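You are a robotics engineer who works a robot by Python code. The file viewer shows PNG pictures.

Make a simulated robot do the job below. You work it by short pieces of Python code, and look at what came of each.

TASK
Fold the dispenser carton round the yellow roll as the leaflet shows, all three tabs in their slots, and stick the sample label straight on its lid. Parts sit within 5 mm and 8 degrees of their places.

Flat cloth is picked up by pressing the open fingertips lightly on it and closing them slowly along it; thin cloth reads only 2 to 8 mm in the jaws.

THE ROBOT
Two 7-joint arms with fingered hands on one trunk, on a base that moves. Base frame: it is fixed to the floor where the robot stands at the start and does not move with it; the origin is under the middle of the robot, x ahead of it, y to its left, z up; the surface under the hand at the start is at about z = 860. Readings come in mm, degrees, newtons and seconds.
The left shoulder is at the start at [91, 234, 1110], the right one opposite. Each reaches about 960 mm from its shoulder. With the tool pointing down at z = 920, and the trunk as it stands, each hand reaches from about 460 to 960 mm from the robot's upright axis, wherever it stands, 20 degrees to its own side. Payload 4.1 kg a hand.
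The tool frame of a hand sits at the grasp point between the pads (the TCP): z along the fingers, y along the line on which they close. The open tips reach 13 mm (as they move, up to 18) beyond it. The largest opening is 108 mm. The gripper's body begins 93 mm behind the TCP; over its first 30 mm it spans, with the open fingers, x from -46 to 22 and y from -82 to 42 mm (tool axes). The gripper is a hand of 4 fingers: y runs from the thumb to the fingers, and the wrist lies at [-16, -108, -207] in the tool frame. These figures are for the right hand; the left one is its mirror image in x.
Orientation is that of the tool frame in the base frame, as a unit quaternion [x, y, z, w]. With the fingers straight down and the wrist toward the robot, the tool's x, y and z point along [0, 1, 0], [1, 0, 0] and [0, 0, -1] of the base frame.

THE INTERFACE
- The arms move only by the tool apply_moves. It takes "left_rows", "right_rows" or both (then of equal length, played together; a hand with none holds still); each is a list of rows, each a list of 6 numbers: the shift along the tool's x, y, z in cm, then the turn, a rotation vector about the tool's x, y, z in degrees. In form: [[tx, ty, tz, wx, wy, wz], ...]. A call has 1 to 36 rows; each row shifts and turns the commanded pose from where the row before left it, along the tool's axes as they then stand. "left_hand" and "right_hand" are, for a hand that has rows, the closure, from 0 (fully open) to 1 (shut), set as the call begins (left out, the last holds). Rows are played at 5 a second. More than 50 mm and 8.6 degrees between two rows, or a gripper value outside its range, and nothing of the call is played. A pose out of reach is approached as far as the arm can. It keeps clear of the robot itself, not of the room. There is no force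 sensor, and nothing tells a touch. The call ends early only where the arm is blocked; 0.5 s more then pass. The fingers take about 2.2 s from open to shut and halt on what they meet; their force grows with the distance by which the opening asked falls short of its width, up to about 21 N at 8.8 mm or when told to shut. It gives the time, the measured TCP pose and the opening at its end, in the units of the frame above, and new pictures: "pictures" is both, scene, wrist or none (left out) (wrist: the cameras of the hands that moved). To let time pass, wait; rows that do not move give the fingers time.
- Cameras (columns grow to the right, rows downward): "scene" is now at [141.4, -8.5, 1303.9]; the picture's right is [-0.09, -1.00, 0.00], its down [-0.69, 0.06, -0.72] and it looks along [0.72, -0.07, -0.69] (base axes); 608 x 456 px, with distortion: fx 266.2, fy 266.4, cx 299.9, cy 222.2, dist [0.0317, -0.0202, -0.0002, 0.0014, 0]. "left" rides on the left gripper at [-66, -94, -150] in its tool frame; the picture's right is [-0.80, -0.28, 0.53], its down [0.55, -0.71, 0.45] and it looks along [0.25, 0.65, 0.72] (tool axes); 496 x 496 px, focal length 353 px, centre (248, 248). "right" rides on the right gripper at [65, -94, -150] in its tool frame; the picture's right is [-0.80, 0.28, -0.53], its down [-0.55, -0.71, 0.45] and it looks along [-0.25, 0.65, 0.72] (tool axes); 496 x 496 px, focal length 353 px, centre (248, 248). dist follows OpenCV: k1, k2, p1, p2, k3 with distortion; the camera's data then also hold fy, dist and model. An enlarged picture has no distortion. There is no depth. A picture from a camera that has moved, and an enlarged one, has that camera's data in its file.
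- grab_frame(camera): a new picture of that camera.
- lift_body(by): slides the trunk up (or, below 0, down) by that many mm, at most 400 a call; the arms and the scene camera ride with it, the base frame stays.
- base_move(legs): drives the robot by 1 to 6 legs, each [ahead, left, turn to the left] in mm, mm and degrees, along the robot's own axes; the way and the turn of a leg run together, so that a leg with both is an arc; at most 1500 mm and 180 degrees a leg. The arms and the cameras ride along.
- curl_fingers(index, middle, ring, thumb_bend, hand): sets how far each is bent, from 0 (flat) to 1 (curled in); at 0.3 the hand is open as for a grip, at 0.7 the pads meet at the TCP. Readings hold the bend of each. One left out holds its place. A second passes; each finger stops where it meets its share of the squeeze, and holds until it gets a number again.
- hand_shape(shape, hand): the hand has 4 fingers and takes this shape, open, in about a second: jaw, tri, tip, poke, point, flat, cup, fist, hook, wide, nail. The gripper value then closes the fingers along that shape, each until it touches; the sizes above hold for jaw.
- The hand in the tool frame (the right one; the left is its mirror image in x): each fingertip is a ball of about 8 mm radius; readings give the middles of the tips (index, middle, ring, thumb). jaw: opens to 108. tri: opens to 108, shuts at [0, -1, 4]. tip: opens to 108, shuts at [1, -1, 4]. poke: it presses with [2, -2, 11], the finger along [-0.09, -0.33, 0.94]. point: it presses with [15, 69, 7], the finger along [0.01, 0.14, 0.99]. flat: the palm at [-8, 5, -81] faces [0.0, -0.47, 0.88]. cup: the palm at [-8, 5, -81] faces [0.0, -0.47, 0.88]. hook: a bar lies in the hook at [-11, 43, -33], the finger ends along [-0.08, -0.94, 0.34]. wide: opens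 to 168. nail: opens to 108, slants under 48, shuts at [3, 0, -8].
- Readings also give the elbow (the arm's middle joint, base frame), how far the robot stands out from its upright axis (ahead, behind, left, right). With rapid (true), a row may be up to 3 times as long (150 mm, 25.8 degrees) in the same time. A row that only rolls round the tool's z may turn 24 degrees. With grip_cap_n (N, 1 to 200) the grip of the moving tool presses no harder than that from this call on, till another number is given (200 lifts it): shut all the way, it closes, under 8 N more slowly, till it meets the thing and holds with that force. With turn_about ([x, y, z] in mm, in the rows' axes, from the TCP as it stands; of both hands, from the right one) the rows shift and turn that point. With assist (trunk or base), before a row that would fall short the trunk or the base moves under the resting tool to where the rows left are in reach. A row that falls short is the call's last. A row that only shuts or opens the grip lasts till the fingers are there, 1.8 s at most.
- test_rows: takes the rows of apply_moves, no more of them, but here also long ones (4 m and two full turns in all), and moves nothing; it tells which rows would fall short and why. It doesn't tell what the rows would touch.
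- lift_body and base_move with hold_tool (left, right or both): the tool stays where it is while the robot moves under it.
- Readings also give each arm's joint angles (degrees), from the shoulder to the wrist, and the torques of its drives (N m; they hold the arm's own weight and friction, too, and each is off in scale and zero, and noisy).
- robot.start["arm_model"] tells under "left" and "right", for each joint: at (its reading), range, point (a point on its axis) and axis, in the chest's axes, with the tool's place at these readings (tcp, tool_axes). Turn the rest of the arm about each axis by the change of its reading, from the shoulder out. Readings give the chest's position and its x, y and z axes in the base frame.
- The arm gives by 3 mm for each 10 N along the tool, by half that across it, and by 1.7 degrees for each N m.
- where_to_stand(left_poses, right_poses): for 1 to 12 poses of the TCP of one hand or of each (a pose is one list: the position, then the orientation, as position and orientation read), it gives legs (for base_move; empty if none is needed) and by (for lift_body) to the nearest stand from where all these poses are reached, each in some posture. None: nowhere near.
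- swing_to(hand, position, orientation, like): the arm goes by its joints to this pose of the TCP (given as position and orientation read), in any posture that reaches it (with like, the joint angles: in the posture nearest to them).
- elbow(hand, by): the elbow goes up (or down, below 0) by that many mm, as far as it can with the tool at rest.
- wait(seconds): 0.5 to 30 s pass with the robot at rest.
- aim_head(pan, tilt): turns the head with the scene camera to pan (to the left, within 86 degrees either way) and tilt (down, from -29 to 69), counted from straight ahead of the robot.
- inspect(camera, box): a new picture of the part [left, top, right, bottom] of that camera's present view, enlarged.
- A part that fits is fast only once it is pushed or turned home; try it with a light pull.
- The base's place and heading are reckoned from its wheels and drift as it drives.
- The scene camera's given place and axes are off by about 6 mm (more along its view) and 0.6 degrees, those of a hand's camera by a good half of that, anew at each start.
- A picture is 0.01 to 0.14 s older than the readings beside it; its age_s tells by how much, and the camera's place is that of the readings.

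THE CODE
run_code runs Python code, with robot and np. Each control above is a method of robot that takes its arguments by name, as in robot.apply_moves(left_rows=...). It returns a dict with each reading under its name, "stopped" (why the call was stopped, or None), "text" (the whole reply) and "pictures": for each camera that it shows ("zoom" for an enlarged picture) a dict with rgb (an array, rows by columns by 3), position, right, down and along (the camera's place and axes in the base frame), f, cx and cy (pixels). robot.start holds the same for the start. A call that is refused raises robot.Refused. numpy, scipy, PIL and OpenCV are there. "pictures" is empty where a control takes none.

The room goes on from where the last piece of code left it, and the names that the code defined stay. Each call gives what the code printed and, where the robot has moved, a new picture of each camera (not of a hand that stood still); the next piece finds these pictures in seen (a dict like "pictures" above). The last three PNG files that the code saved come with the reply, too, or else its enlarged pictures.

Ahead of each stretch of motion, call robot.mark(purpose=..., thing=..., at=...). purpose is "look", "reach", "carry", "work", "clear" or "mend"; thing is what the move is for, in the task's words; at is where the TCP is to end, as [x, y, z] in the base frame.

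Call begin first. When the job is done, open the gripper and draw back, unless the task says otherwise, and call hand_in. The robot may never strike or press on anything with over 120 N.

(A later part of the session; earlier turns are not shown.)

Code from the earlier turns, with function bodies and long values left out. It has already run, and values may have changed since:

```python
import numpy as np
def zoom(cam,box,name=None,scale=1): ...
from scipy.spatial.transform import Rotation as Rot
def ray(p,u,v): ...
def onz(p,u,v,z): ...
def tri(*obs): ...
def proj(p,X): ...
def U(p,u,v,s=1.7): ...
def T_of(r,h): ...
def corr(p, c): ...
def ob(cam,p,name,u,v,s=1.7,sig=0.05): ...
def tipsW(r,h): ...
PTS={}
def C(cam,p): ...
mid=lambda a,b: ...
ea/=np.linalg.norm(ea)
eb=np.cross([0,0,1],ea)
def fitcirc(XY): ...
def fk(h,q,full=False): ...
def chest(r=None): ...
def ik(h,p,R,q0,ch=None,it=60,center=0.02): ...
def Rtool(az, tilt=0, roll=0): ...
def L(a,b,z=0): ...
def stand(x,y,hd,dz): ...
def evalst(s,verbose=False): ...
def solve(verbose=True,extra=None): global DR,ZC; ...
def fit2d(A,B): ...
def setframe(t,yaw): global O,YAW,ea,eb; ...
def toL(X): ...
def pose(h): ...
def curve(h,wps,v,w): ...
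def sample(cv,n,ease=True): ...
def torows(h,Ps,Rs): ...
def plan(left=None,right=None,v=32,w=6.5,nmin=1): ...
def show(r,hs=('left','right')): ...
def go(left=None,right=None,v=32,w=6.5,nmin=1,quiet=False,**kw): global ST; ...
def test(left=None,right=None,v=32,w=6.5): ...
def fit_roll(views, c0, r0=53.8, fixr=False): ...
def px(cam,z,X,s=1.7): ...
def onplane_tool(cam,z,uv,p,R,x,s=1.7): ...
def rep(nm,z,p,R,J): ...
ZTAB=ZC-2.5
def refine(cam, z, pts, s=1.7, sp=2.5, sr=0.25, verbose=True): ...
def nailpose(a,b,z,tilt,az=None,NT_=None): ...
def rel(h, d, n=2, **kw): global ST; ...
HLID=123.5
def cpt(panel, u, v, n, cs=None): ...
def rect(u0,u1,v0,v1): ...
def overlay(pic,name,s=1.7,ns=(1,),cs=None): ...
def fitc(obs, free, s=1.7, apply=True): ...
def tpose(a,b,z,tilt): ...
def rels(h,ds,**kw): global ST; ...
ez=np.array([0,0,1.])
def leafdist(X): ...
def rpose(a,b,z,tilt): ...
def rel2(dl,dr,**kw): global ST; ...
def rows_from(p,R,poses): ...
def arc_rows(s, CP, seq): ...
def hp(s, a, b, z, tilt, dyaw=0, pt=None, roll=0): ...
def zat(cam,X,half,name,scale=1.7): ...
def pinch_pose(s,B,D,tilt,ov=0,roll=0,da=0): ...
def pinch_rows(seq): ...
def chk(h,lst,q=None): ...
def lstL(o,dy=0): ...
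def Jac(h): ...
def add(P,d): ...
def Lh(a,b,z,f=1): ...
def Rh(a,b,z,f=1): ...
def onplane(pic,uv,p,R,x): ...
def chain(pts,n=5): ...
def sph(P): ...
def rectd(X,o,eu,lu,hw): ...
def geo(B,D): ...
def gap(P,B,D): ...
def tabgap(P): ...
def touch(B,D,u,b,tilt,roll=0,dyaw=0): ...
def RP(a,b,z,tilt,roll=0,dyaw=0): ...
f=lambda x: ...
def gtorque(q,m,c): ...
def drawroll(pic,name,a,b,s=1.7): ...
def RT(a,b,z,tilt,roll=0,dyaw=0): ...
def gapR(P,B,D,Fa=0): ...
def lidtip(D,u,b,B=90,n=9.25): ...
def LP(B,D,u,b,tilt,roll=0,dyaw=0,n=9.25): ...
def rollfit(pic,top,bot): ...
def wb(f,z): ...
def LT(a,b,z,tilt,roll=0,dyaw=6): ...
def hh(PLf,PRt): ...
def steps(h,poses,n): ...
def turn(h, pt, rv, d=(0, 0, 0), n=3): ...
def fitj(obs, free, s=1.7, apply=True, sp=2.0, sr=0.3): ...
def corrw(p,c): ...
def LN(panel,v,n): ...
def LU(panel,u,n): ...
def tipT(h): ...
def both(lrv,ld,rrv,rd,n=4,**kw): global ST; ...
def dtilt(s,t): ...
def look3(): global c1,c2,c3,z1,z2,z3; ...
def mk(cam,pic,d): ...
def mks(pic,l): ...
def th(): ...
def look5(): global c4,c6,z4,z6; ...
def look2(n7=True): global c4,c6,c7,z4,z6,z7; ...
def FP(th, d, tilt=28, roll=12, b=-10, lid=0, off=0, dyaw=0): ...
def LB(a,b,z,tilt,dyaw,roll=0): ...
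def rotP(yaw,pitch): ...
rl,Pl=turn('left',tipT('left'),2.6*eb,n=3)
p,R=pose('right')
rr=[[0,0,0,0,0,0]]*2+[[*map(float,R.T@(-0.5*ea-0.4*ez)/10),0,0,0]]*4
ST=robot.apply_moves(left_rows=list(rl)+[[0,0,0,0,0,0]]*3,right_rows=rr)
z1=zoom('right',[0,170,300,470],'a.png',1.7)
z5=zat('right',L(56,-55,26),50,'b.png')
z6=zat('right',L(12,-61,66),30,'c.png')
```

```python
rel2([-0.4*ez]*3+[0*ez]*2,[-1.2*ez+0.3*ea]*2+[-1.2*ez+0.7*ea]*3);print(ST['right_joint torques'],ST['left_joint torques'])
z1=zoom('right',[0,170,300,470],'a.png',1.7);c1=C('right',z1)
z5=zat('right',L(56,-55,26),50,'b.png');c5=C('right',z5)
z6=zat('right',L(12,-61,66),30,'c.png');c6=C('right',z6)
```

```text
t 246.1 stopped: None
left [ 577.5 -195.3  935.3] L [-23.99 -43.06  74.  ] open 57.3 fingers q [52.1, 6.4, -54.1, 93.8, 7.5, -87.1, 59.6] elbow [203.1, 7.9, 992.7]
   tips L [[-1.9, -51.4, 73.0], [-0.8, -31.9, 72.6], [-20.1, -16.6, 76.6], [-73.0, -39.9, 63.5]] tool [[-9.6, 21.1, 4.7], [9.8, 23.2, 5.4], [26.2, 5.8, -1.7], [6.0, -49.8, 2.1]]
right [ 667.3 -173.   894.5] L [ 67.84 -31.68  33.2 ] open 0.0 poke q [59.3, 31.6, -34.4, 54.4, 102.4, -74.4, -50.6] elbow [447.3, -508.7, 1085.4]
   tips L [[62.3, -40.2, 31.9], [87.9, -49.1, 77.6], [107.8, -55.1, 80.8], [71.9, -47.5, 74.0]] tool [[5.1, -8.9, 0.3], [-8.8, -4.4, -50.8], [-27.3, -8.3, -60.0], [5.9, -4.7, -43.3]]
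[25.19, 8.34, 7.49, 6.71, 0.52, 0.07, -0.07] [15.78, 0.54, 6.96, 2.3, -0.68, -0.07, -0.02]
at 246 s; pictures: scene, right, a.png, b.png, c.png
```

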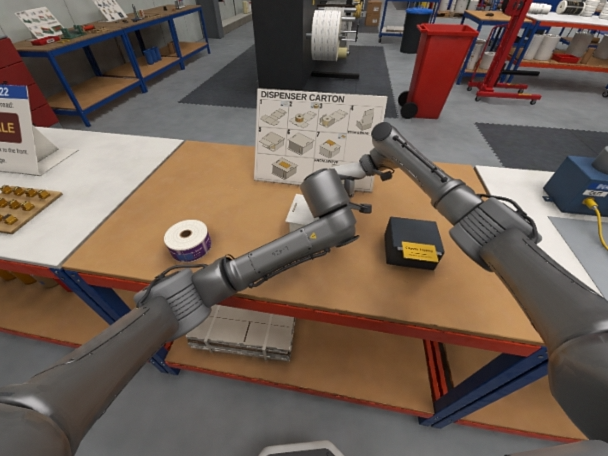

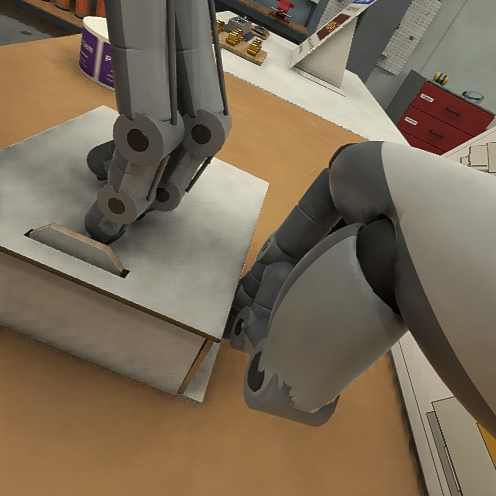

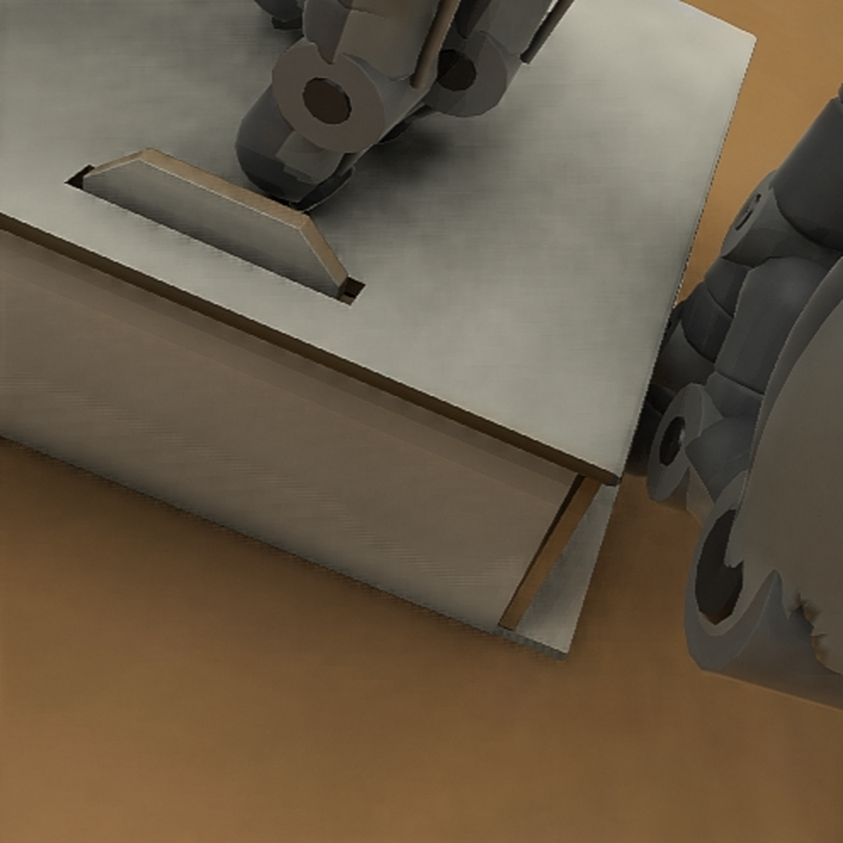

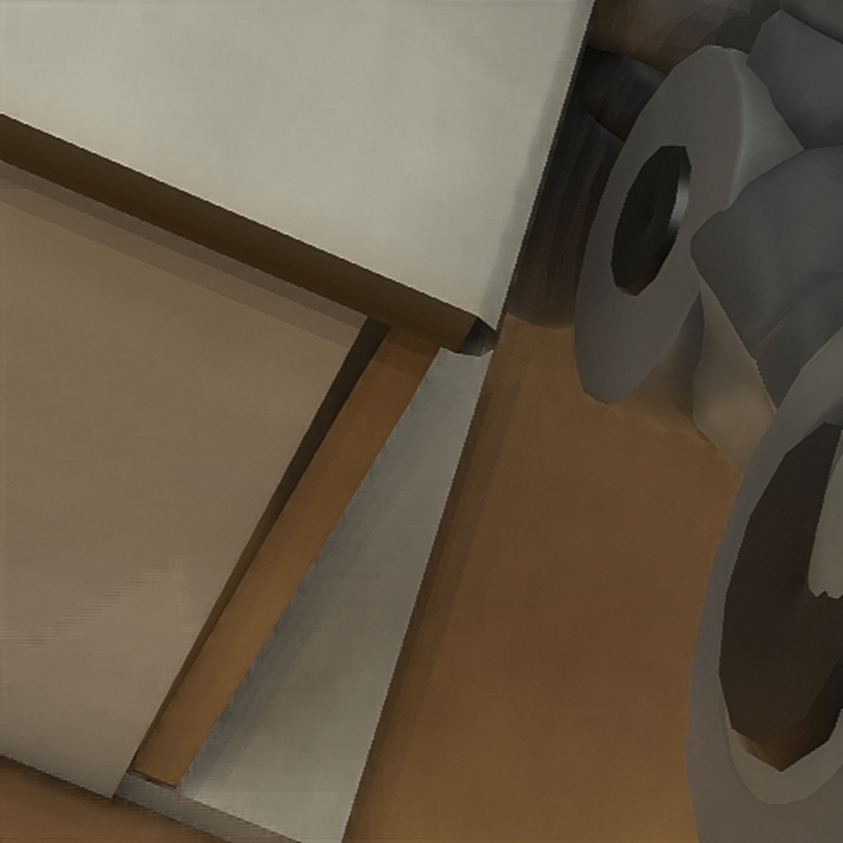

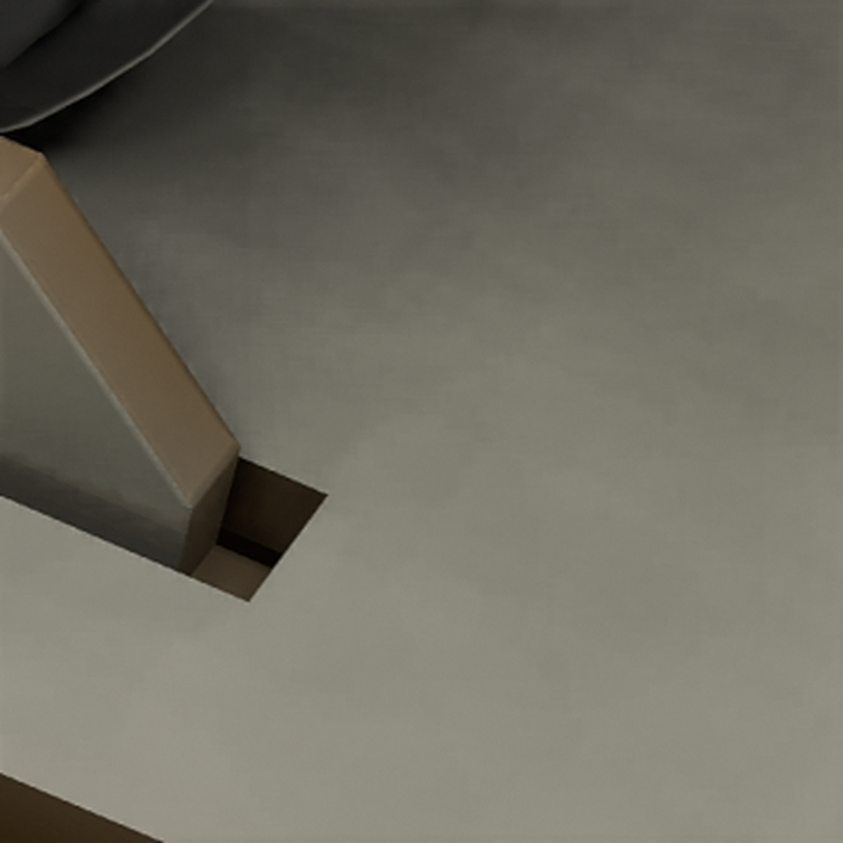

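```python
labc=np.mean([PTS[k] for k in ('lab_nl','lab_nr','lab_fr','lab_fl')],0)
z3=zat('scene',labc+[20,0,-10],40,'a.png');c3=C('scene',z3)
z8=zat('scene',labc,24,'b.png');c8=C('scene',z8)
print({k:np.round((proj(c8,[PTS[k]])[0]+.5)*1.7-.5) for k in ('lab_nl','lab_nr','lab_fr','lab_fl')})
print(c8['position'],c8['f'],labc, ST['robot x, y, heading'],ST['head pan, tilt'],ST['chest position'])
g=robot.grab_frame(camera='left')['pictures']['left'];print(proj(g,[labc]))
z9=zoom('left',[396,80,496,240],'c.png',1.7)
```

```text
{'lab_nl': array([344., 461.]), 'lab_nr': array([893., 531.]), 'lab_fr': array([829., 269.]), 'lab_fl': array([309., 203.])}
[  40.39 -282.27 1428.45] 2531.0 [ 515.86 -430.56  936.49] [-80.2, -336.1, 22.6] [-5.4, 43.6] [-77.9, -336.1, 1212.7]
[[1637.14  114.26]]
at 246 s; pictures: a.png, b.png, c.png
```

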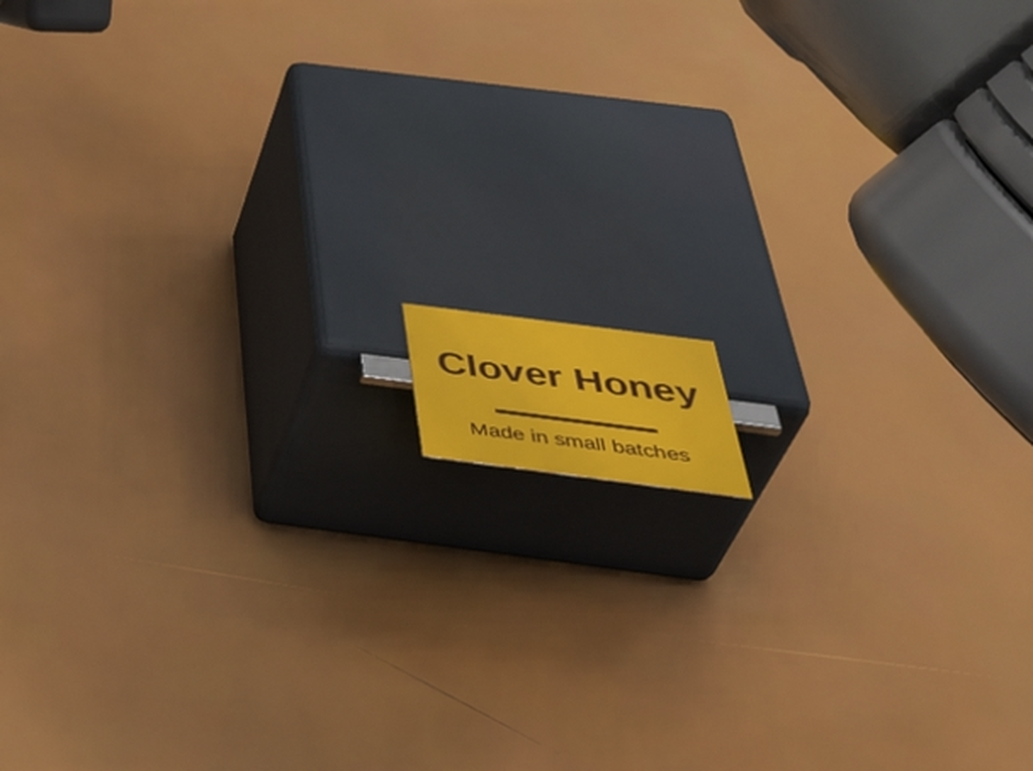

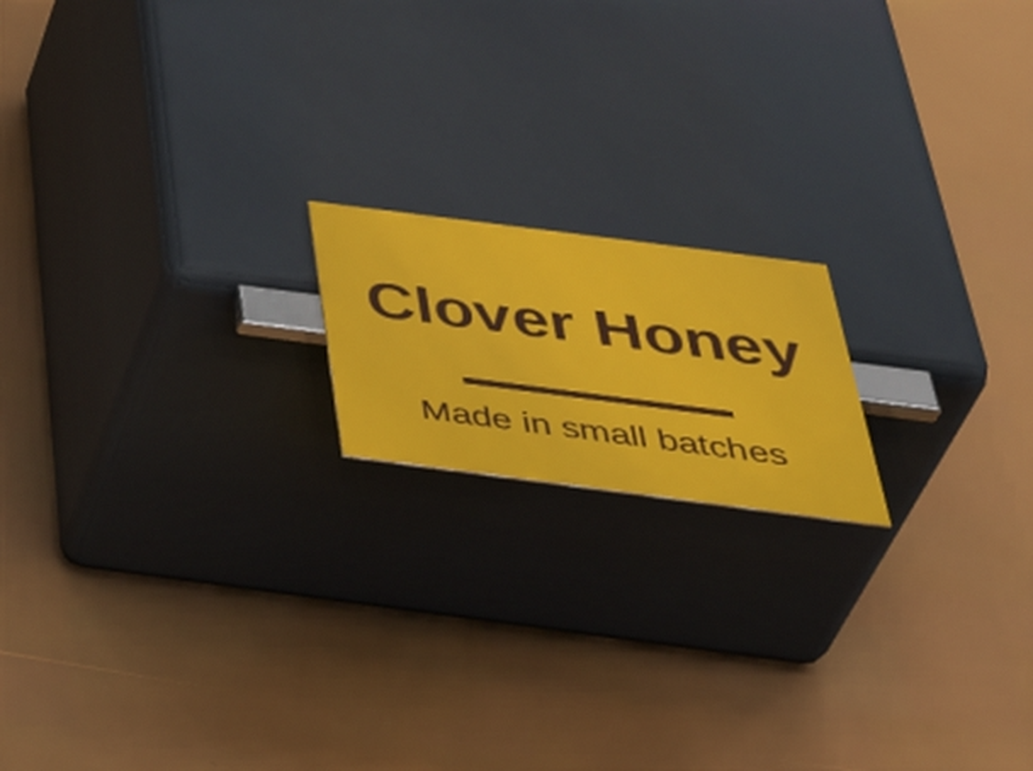

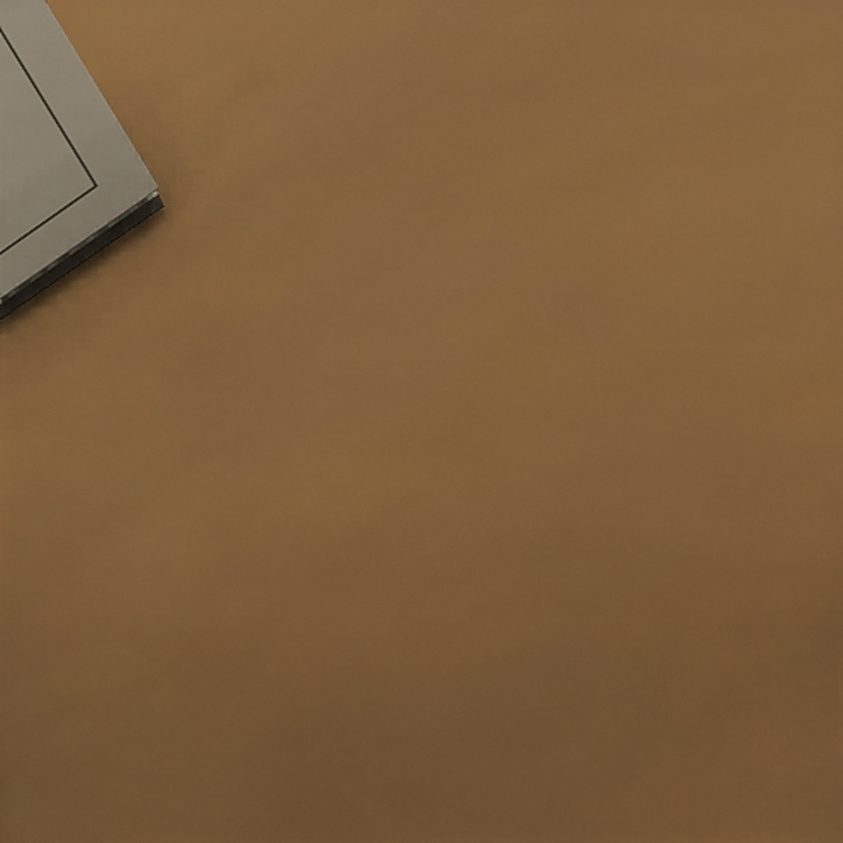

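```python
ZL=936.7
LC={k:onz(*U(c8,*uv),ZL) for k,uv in dict(nl=(343,457),nr=(892,527),fr=(827,265),fl=(308,200)).items()}
print({k:np.round(v,1) for k,v in LC.items()},[round(np.linalg.norm(LC[a]-LC[b]),1) for a,b in (('nl','nr'),('fl','fr'),('nl','fl'),('nr','fr'))])
lv=LC['nl']+LC['fl']-LC['nr']-LC['fr'];lv/=np.linalg.norm(lv);lu=np.cross(lv,ez);LAZ=np.degrees(np.arctan2(lu[1],lu[0]));LN0=(LC['nl']+LC['nr'])/2
def toB(X): X=np.array(X,float)-LN0;return np.stack([X@lu,X@lv,X[...,2]],-1)
print('az',LAZ,'near mid',LN0)
print('plate front',toB(onz(*U(c8,238,320),ZL-0.7)),toB(onz(*U(c8,940,408),ZL-0.7)),'block',toB(onz(*U(c8,75,565),ZTAB)),toB(onz(*U(c8,815,662),ZTAB)))
g=robot.grab_frame(camera='scene')['pictures']['scene']
zt=zoom('scene',[330,280,530,380],'a.png',1.7);ct=C('scene',zt)
print(np.round(toB(onz(*U(ct,100,130),ZTAB)),1))
```

```text
{'nl': array([ 486. , -396.2,  936.7]), 'nr': array([ 496.9, -471.4,  936.7]), 'fr': array([ 546.5, -464.5,  936.7]), 'fl': array([ 536.1, -389.2,  936.7])} [np.float64(76.0), np.float64(76.0), np.float64(50.5), np.float64(50.0)]
az 8.046005173856072 near mid [ 491.46 -433.77  936.7 ]
plate front [24.56 50.41 -0.7 ] [ 24.72 -49.63  -0.7 ] block [ 34.64  56.74 -75.4 ] [ 35.01 -58.96 -75.4 ]
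[-32.6 154.1 -75.4]
at 246 s; pictures: a.png
```

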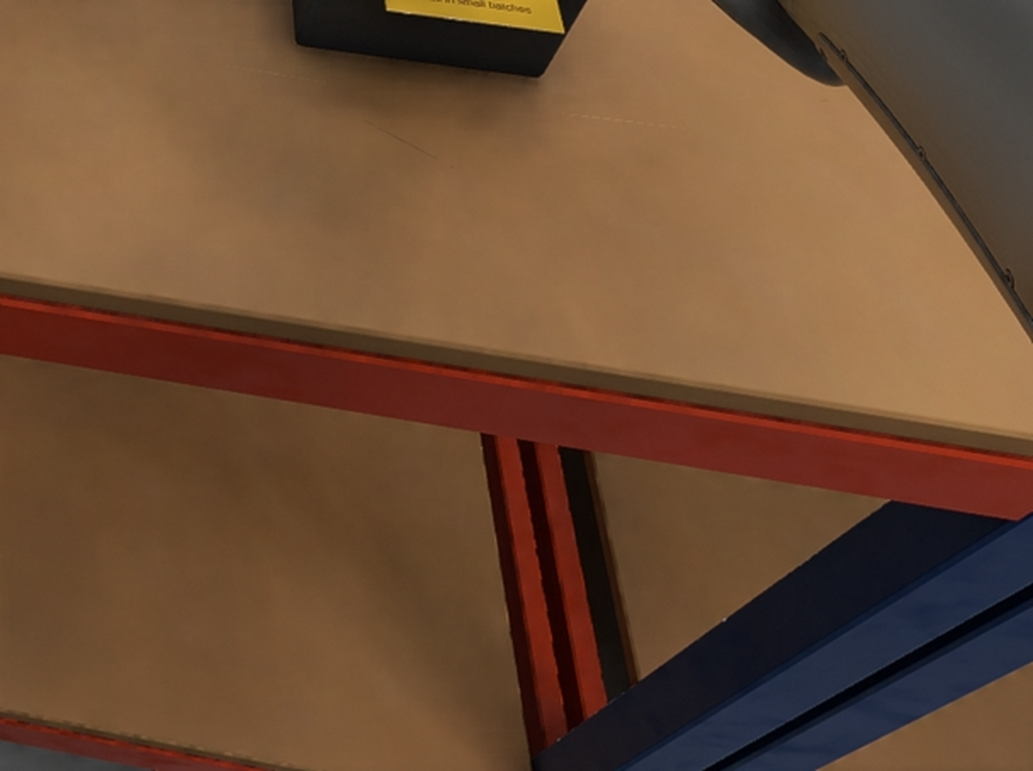

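```python
print('edge',np.round(toB(onz(*U(ct,0,276),ZTAB)),1),np.round(toB(onz(*U(ct,500,347),ZTAB)),1),np.round(toB(onz(*U(ct,1030,433),ZTAB)),1))
PIN=np.array([0,-1,4.])
def GP(u,v,z,tilt,daz=0,pt=PIN):
    R=Rtool(LAZ+daz,tilt);return (LN0+u*lu+v*lv+z*ez-R@pt,R)
pr,Rr=pose('right')
Q1=(pr+16*ea+4*ez,Rr)
Q2=hp(-1,92,-70,92,20,dyaw=-6,pt=(0,0,0),roll=8)
Q3=hp(-1,30,-175,145,35,dyaw=-35,pt=(0,0,0))
Q4=GP(10,25,68,56,daz=15)
Q5=GP(-48,0,26,70)
Q6=GP(-34,0,2,74)
Q7=GP(10,0,0,74)
test(right=[Q1,Q2,Q3,Q4,Q5,Q6,Q7],v=34,w=7)
chk('right',[('Q2',Q2),('Q3',Q3),('Q4',Q4),('Q5',Q5),('Q7',Q7)])
for P in (Q5,Q7):
    print([np.round(toB(P[0]+P[1]@np.array(x,float))).tolist() for x in ([-16,-108,-207],[65,-94,-150],[0,-82,-123],[0,-70,-10])])
pl,Rl=pose('left')
K1=(pl+14*ez-5*ea,Rl)
K2=hp(1,-25,20,125,18,dyaw=62,pt=(0,0,0))
K3=hp(1,35,150,125,30,dyaw=5,pt=(0,0,0))
test(left=[K1,K2,K3])
chk('left',[('K2',K2),('K3',K3)])
```

```text
edge [-115.7  194.6  -75.4] [-112.4  -16.5  -75.4] [-113.9 -221.9  -75.4]
20 right hand would fall short: row 17 (row 17: the arm would meet the robot's body; short by 18.0 mm and 5.0 degrees; another posture of the arm reaches the last pose; with assist the robot looks for a place from which the rows are in reach)
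right fingertips at the last pose, as now bent (base frame): [[494.0, -428.0, 930.0], [449.0, -448.0, 949.0], [442.0, -467.0, 948.0], [453.0, -432.0, 947.0]]
right Q2 [ 55.  37. -27.  66.  98. -71. -44.] 0.0 0.0 elb [-199. -386.  217.] wrist [ 112. -243.  248.] cam [  29. -202.  211.]
right Q3 [ 23.  55. -18. 115.  64. -37.  -0.] 0.0 0.0 elb [-334. -559.  157.] wrist [ -76. -354.  252.] cam [-117. -271.  214.]
right Q4 [-15.  26. -15. 139. -32. -35.  48.] 0.0 0.0 elb [-591. -491.   10.] wrist [-350. -325.  172.] cam [-319. -232.  152.]
right Q5 [-32. -18.  -5. 131. -36.   7.  21.] 0.0 0.0 elb [-745. -230.   22.] wrist [-421. -291.   73.] cam [-364. -209.   67.]
right Q7 [-23. -16.  -1. 124. -13.  10.  -1.] 0.0 0.0 elb [-691. -240.   -4.] wrist [-360. -290.   30.] cam [-303. -208.   28.]
[[-283.0, -16.0, -2.0], [-225.0, 65.0, -9.0], [-195.0, 0.0, -7.0], [-85.0, 0.0, -34.0]]
[[-222.0, -16.0, -45.0], [-164.0, 65.0, -47.0], [-134.0, 0.0, -43.0], [-22.0, 0.0, -62.0]]
16 left hand would fall short: row 16 (row 16: the arm is stretched; short by 8.0 mm and 2.0 degrees; no clear posture reaches the last pose from here; it does with the base 100.0 mm ahead and 0.0 to the left; it does with the tool turned by [25.0, -13.0, 11.0] degrees about the base axes; with assist the robot looks for a place from which the rows are in reach)
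left fingertips at the last pose, as now bent (base frame): [[607.0, -15.0, 986.0], [627.0, -14.0, 988.0], [638.0, 9.0, 984.0], [609.0, 49.0, 954.0]]
left K2 [ 54.  29. -53. 106.  34. -59.  36.] 0.0 0.0 elb [-396.  339.  180.] wrist [-165.  113.  288.] cam [-176.   25.  239.]
left K3 [ 71.  16.  -6.  32.  91. -97. -80.] 17.8 0.3 elb [-318.  263.  275.] wrist [ 16. 344. 254.] cam [-44. 300. 208.]
at 246 s; pictures: scene
```

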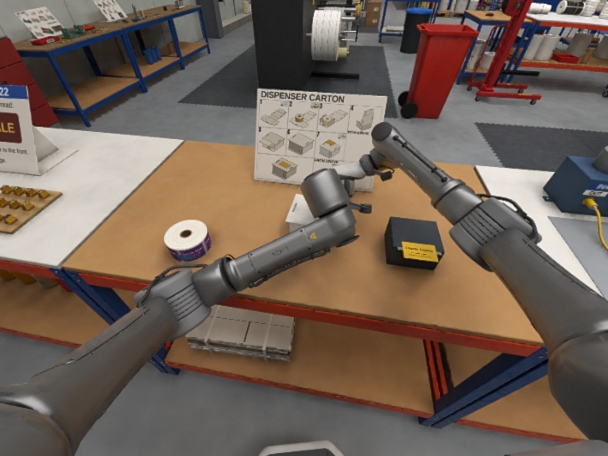

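```python
def pq(P): return [*map(float,P[0]),*map(float,Rot.from_matrix(P[1]).as_quat())]
PLC=hp(-1,-8,0,90,55,dyaw=-90,pt=PIN)
r=robot.where_to_stand(right_poses=[pq(x) for x in (Q4,Q5,Q6,Q7,PLC)]);print(r['text'][:600])
for daz,tl,back in ((0,70,-26),(10,72,-26),(20,72,-26),(0,66,-22)):
    W_=[Q1,Q2,Q3,GP(10,25,68,54,daz=daz+15),GP(back-6,0,24,tl-4,daz),GP(back,0,2,tl,daz),GP(10,0,0,tl,daz)]
    print(daz,tl);test(right=W_,v=34,w=7)
print(ST['stands out'],ST['trunk travel left (down, up)'])
```

```text
legs: []
by: 100.0
0 70
20 right hand would fall short: row 18 (row 18: the arm would meet the robot's body; short by 28.0 mm and 5.0 degrees; another posture of the arm reaches the last pose; with assist the robot looks for a place from which the rows are in reach)
right fingertips at the last pose, as now bent (base frame): [[494.0, -428.0, 931.0], [450.0, -448.0, 953.0], [443.0, -467.0, 953.0], [454.0, -432.0, 950.0]]
10 72
19 every row is in reach
right fingertips at the last pose, as now bent (base frame): [[493.0, -429.0, 931.0], [453.0, -457.0, 952.0], [449.0, -477.0, 951.0], [454.0, -440.0, 948.0]]
20 72
19 every row is in reach
right fingertips at the last pose, as now bent (base frame): [[493.0, -430.0, 931.0], [458.0, -465.0, 952.0], [458.0, -485.0, 951.0], [456.0, -448.0, 949.0]]
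0 66
19 right hand would fall short: row 17 (row 17: the arm would meet the robot's body; short by 13.0 mm and 2.0 degrees; another posture of the arm reaches the last pose; with assist the robot looks for a place from which the rows are in reach)
right fingertips at the last pose, as now bent (base frame): [[493.0, -428.0, 932.0], [451.0, -448.0, 957.0], [444.0, -467.0, 957.0], [455.0, -432.0, 953.0]]
[824.0, 289.0, 305.0, 444.0] [-719.0, 221.0]
at 246 s; pictures: scene
```

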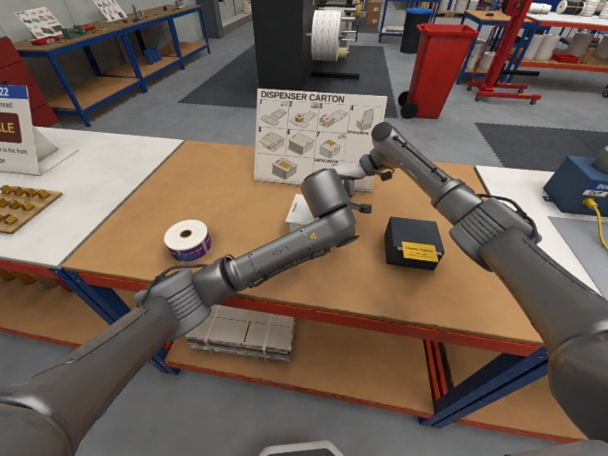

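```python
robot.mark(purpose='clear',thing='folded carton',at=[float(x) for x in Q1[0]])
Z=np.zeros(3)
rel2([Z,Z,Z,2*ez-1.5*ea,6*ez-2*ea,8*ez-2*ea],[3*ea,6*ea+1*ez,7*ea+3*ez,3*ea+2*ez,Z,Z])
z1=zoom('right',[0,120,330,450],'a.png',1.7);c1=C('right',z1)
z5=zat('right',L(54,-55,22),50,'b.png');c5=C('right',z5)
z6=zat('right',L(8,-61,66),36,'c.png');c6=C('right',z6)
```

```text
t 248.5 stopped: None
left [ 574.7 -195.   945.2] L [-26.73 -42.43  83.9 ] open 53.6 fingers q [54.6, 8.6, -56.2, 96.2, 10.4, -88.9, 62.7] elbow [207.7, 21.2, 1005.7]
   tips L [[-5.0, -50.8, 83.2], [-6.0, -31.5, 83.0], [-22.9, -16.0, 86.6], [-72.6, -39.7, 74.0]] tool [[-9.7, 20.8, 4.2], [9.7, 20.9, 4.5], [26.2, 5.8, -1.7], [5.5, -46.6, 2.1]]
right [ 685.5 -171.   901. ] L [ 86.14 -31.87  39.7 ] open 0.0 poke q [63.1, 29.4, -33.6, 45.7, 102.6, -76.7, -54.9] elbow [455.2, -481.9, 1103.2]
   tips L [[82.7, -30.0, 37.7], [106.3, -49.3, 84.1], [126.2, -55.3, 87.3], [90.3, -46.9, 81.2]] tool [[2.8, 1.1, 3.2], [-8.8, -4.4, -50.8], [-27.3, -8.3, -60.0], [6.0, -3.7, -43.8]]
at 248 s; pictures: scene, right, left, a.png, b.png, c.png
```

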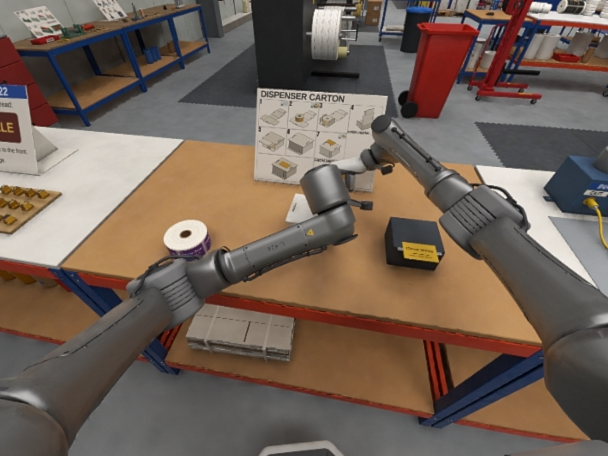

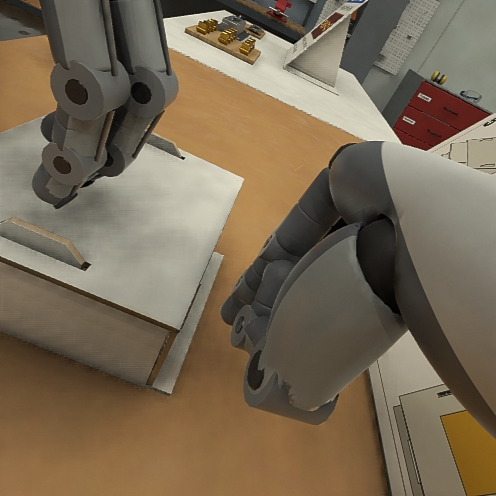

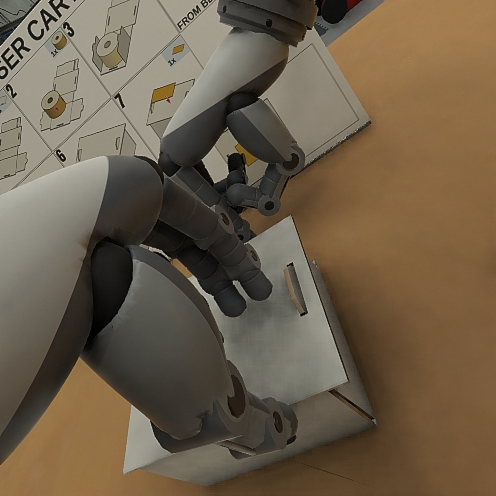

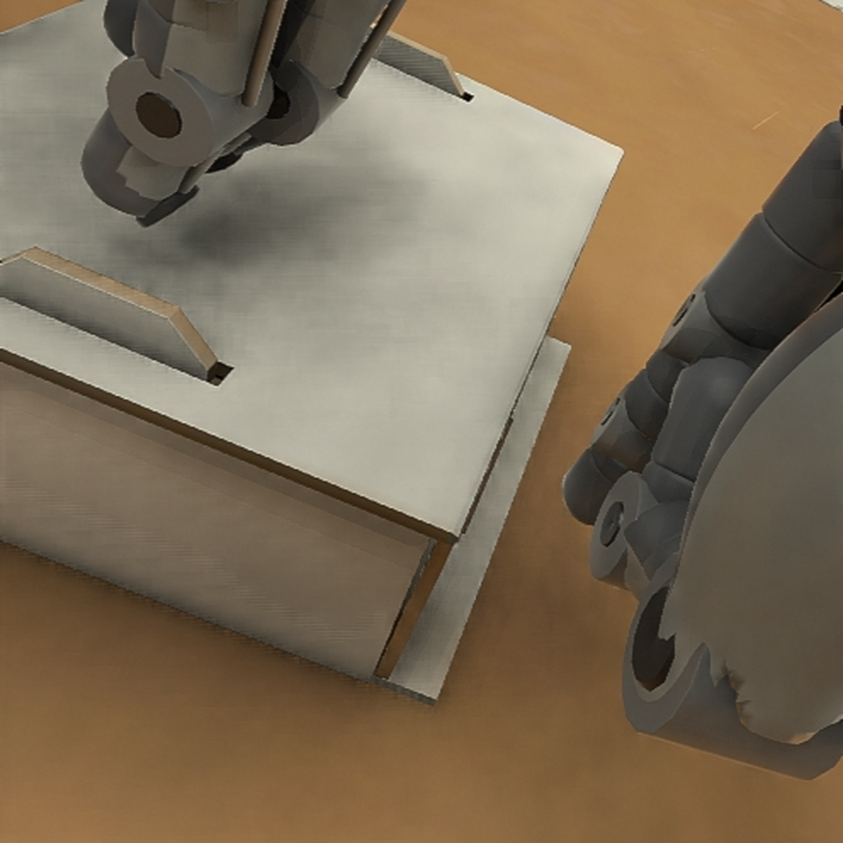

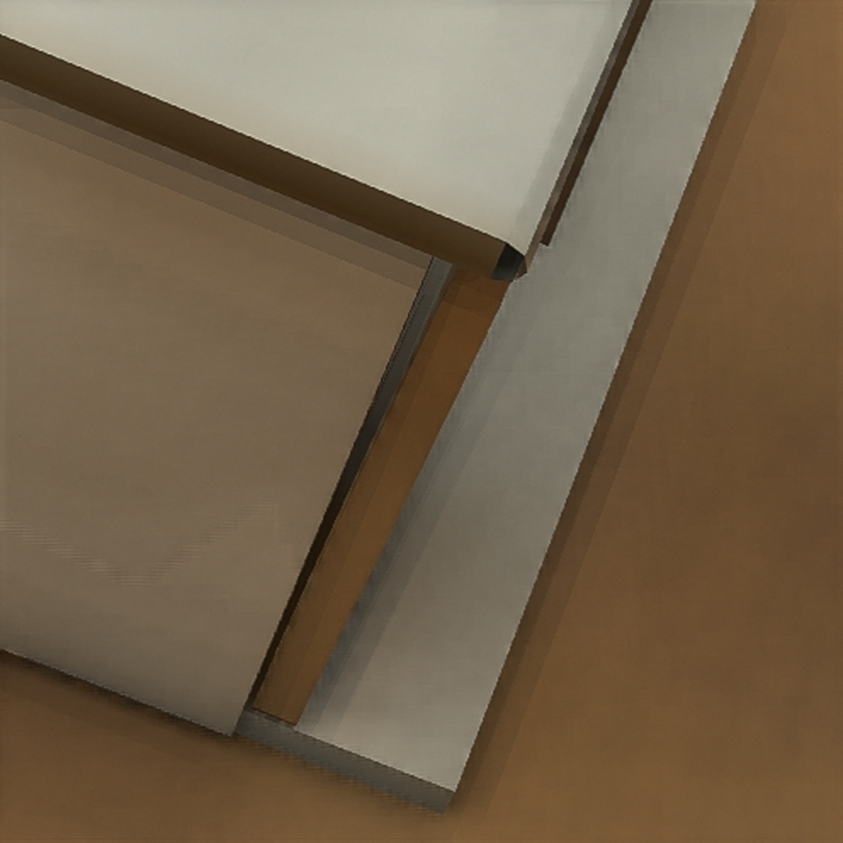

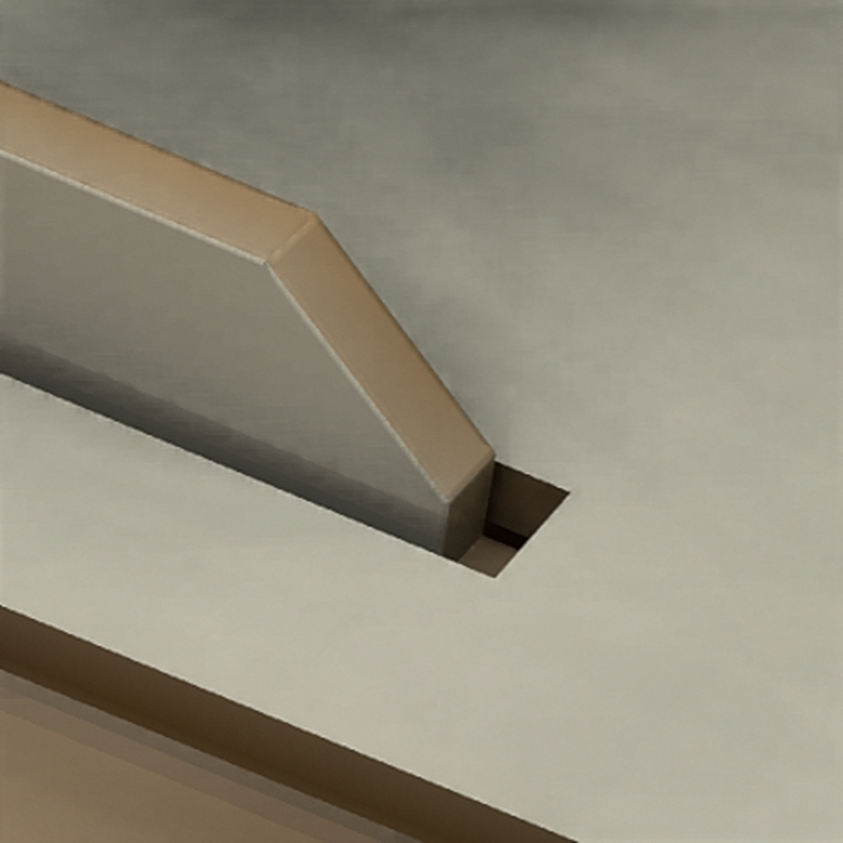

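```python
S=GP(-40,0,30,66,daz=14)
WR=[Q2,Q3,GP(10,25,72,52,daz=27),S]
K3=hp(1,0,150,125,25,dyaw=35,pt=(0,0,0))
test(left=[K2,K3],right=WR,v=34,w=7)
r=robot.test_rows(**plan([K2,K3],WR,34,7))
if 'every row' in r['text']:
    robot.mark(purpose='reach',thing='sample label',at=[float(x) for x in S[0]])
    go(left=[K2,K3],right=WR,v=34,w=7)
    ST=robot.hand_shape(shape='tri',hand='right');show(ST,['right'])
    z1=zat('right',LN0+15*lu,110,'a.png');c1=C('right',z1)
    z2=zat('left',L(0,0,50),110,'b.png');c2=C('left',z2)
    z3=zat('scene',L(0,0,50),40,'c.png');c3=C('scene',z3)
```

```text
16 every row is in reach
left fingertips at the last pose, as now bent (base frame): [[582.0, -21.0, 991.0], [597.0, -8.0, 990.0], [597.0, 16.0, 990.0], [551.0, 35.0, 964.0]]
right fingertips at the last pose, as now bent (base frame): [[450.0, -436.0, 969.0], [407.0, -466.0, 986.0], [405.0, -486.0, 986.0], [407.0, -450.0, 983.0]]
t 252.8 stopped: None
left [575.2   1.  986. ] L [ -2.77 152.1  124.7 ] open 53.6 fingers q [56.7, 42.5, -44.2, 89.2, 96.5, -46.2, -31.1] elbow [123.1, 209.7, 1095.1]
   tips L [[1.3, 129.7, 129.7], [17.2, 140.7, 129.5], [21.2, 163.6, 128.8], [-22.2, 189.0, 103.1]] tool [[-9.7, 20.8, 4.2], [9.7, 20.9, 4.5], [26.2, 5.8, -1.7], [5.5, -46.6, 2.1]]
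right [ 448.4 -438.9  969.7] L [-181.33 -269.45  108.4 ] open 0.0 poke q [-31.0, 4.9, -7.5, 136.7, -19.2, -3.9, 21.5] elbow [-81.7, -612.7, 869.1]
   tips L [[-178.8, -265.9, 108.1], [-225.5, -290.5, 125.3], [-230.3, -310.9, 125.6], [-222.9, -274.5, 123.0]] tool [[2.8, 1.1, 3.2], [-8.8, -4.4, -50.8], [-27.3, -8.3, -60.0], [6.0, -3.7, -43.8]]
   err left [-3.    1.75 -0.3 ] [ 0.07 -0.21  0.42] rows 16
   err right [-0.44  1.68  0.46] [-0.35  0.11  0.01] rows 16
t 253.7 stopped: None
right [ 448.4 -438.8  969.8] L [-181.32 -269.35  108.5 ] open 104.4 tri q [-31.0, 4.9, -7.5, 136.7, -19.2, -4.0, 21.5] elbow [-81.7, -612.7, 869.1]
   tips L [[-156.3, -254.2, 158.5], [-151.0, -270.7, 159.9], [-230.3, -310.8, 125.7], [-199.8, -281.2, 55.4]] tool [[7.8, 57.2, 5.1], [-9.5, 58.7, 5.3], [-27.3, -8.3, -60.0], [-6.3, -57.0, 2.7]]
at 254 s; pictures: scene, right, left, a.png, b.png, c.png
```

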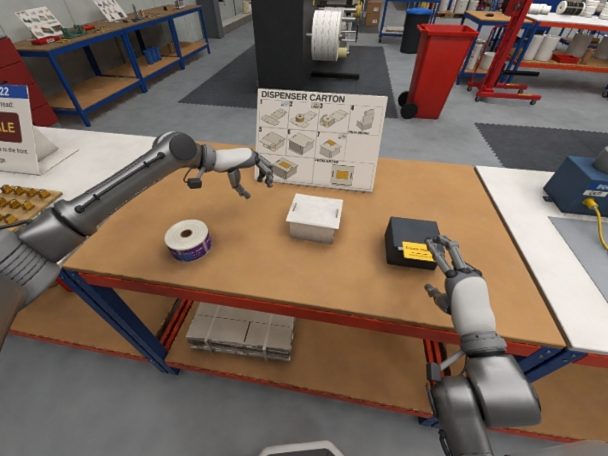

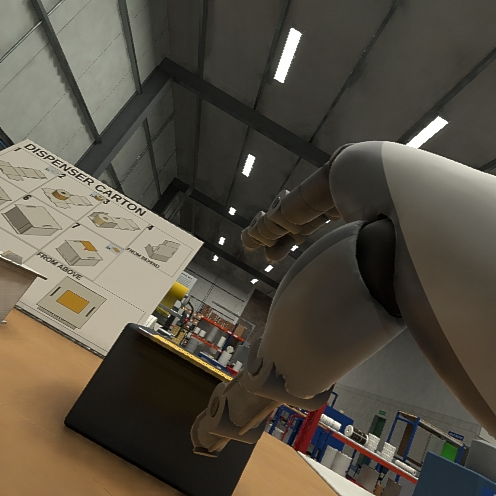

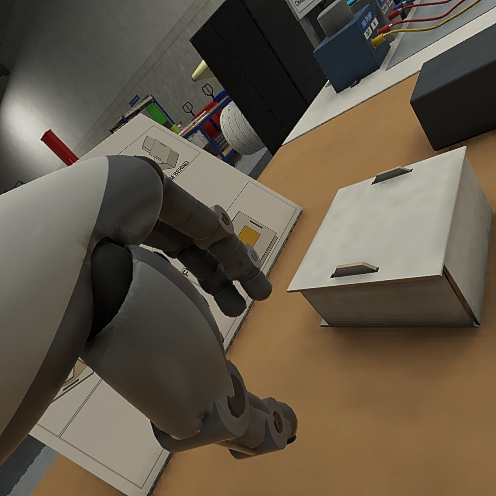

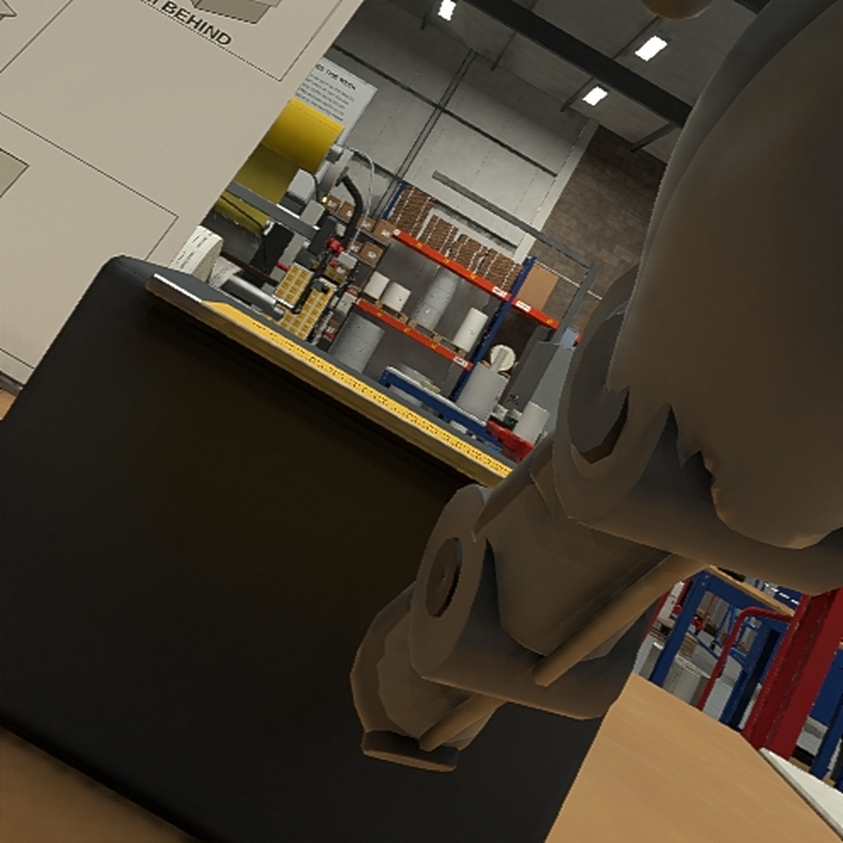

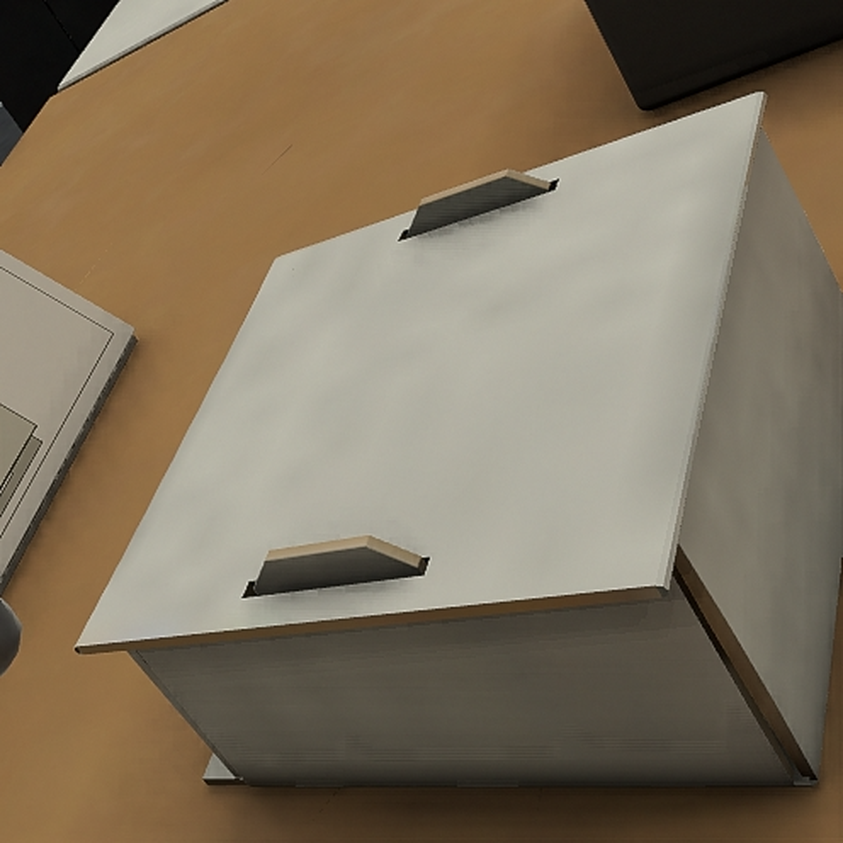

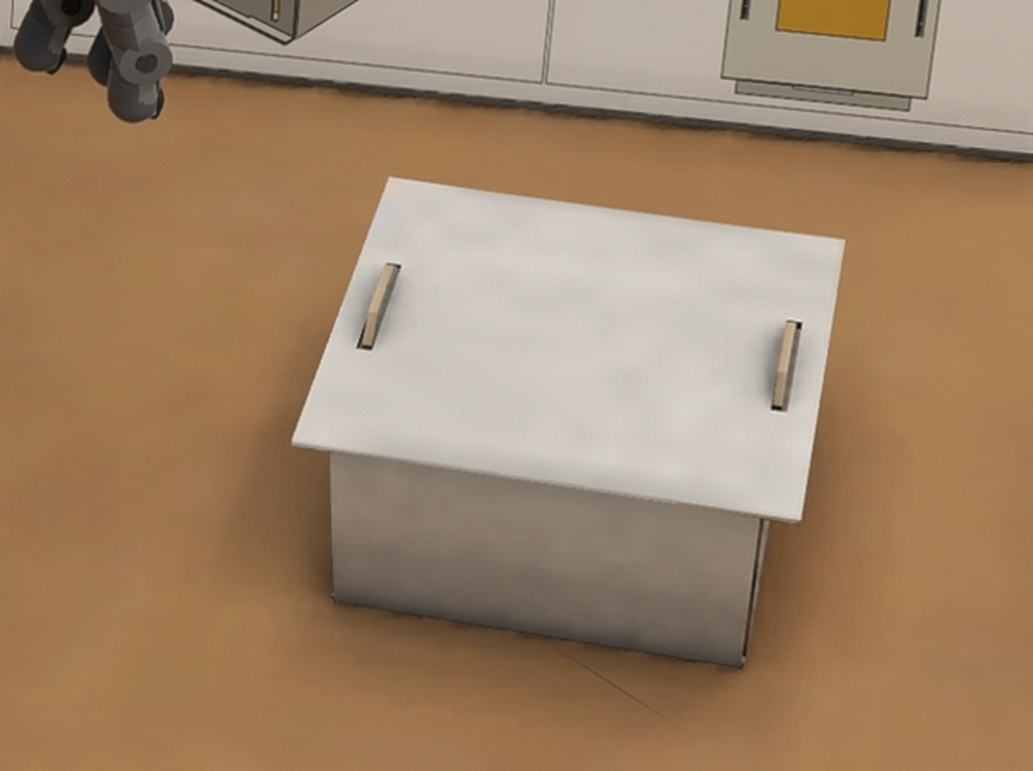

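```python
obs=[('left',c2,('D',0,71.9,-1),(664,586)),('left',c2,('D',HLID,71.9,-1),(79,646)),('left',c2,('D',0,-71.9,-1),(760,93)),('left',c2,('D',HLID,-71.9,-1),(276,259)),('left',c2,('base',71.5,61,1),(204,778)),('left',c2,('B',0,61,-1),(817,780)),
     ('left',c2,('D',41.8,63.3,-1),(425,575)),('left',c2,('D',81.6,63.3,-1),(242,598)),('left',c2,('L',70.7,-11,-1),(366,547)),('left',c2,('R',70.7,-11,1),(505,175))]\
 +mks(c3,[(333,598),(743,665),(292,442),(801,519),(389,178),(845,241)])
cc=fitj(obs,['x','y','yaw','B','D','L','R'])
z4=zat('right',LC['nl']+12*lu,22,'a.png');c4=C('right',z4)
z5=zat('right',LN0+8*lv,22,'b.png');c5=C('right',z5)
for c in (c4,c5): print({k:np.round((proj(c,[v])[0]+.5)*1.7-.5) for k,v in dict(LC,mid=LN0,pl=LN0+24.6*lu+50.4*lv-0.7*ez).items()})
print(toB(c4['position']))
z8=zat('scene',LN0+10*lu,30,'c.png');c8=C('scene',z8)
```

```text
{'x': (597.42, 1.47), 'y': (-153.3, 1.55), 'yaw': (5.42, 0.18), 'B': (89.67, 0.17), 'D': (90.28, 0.15), 'L': (90.2, 0.25), 'R': (90.31, 0.34)}
res [0.3 0.7 0.4 0.1 0.1 0.6 0.3 0.6 0.3 0.  0.7 0.7 0.3 0.1 0.3 0.4]
{'left': array([ 0.05,  0.71,  0.95,  0.08, -0.01,  0.17]), 'scene': array([-0.01, -0.17,  0.09, -0.  , -0.06, -0.07])}
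{'nl': array([309., 372.]), 'nr': array([2349., 1555.]), 'fr': array([2100., 1358.]), 'fl': array([428., 388.]), 'mid': array([1333.,  966.]), 'pl': array([ 58., 222.])}
{'nl': array([-457.,  -87.]), 'nr': array([1583., 1095.]), 'fr': array([1334.,  898.]), 'fl': array([-339.,  -72.]), 'mid': array([567., 506.]), 'pl': array([-709., -238.])}
[-229.59   19.1     7.76]
at 254 s; pictures: a.png, b.png, c.png
```

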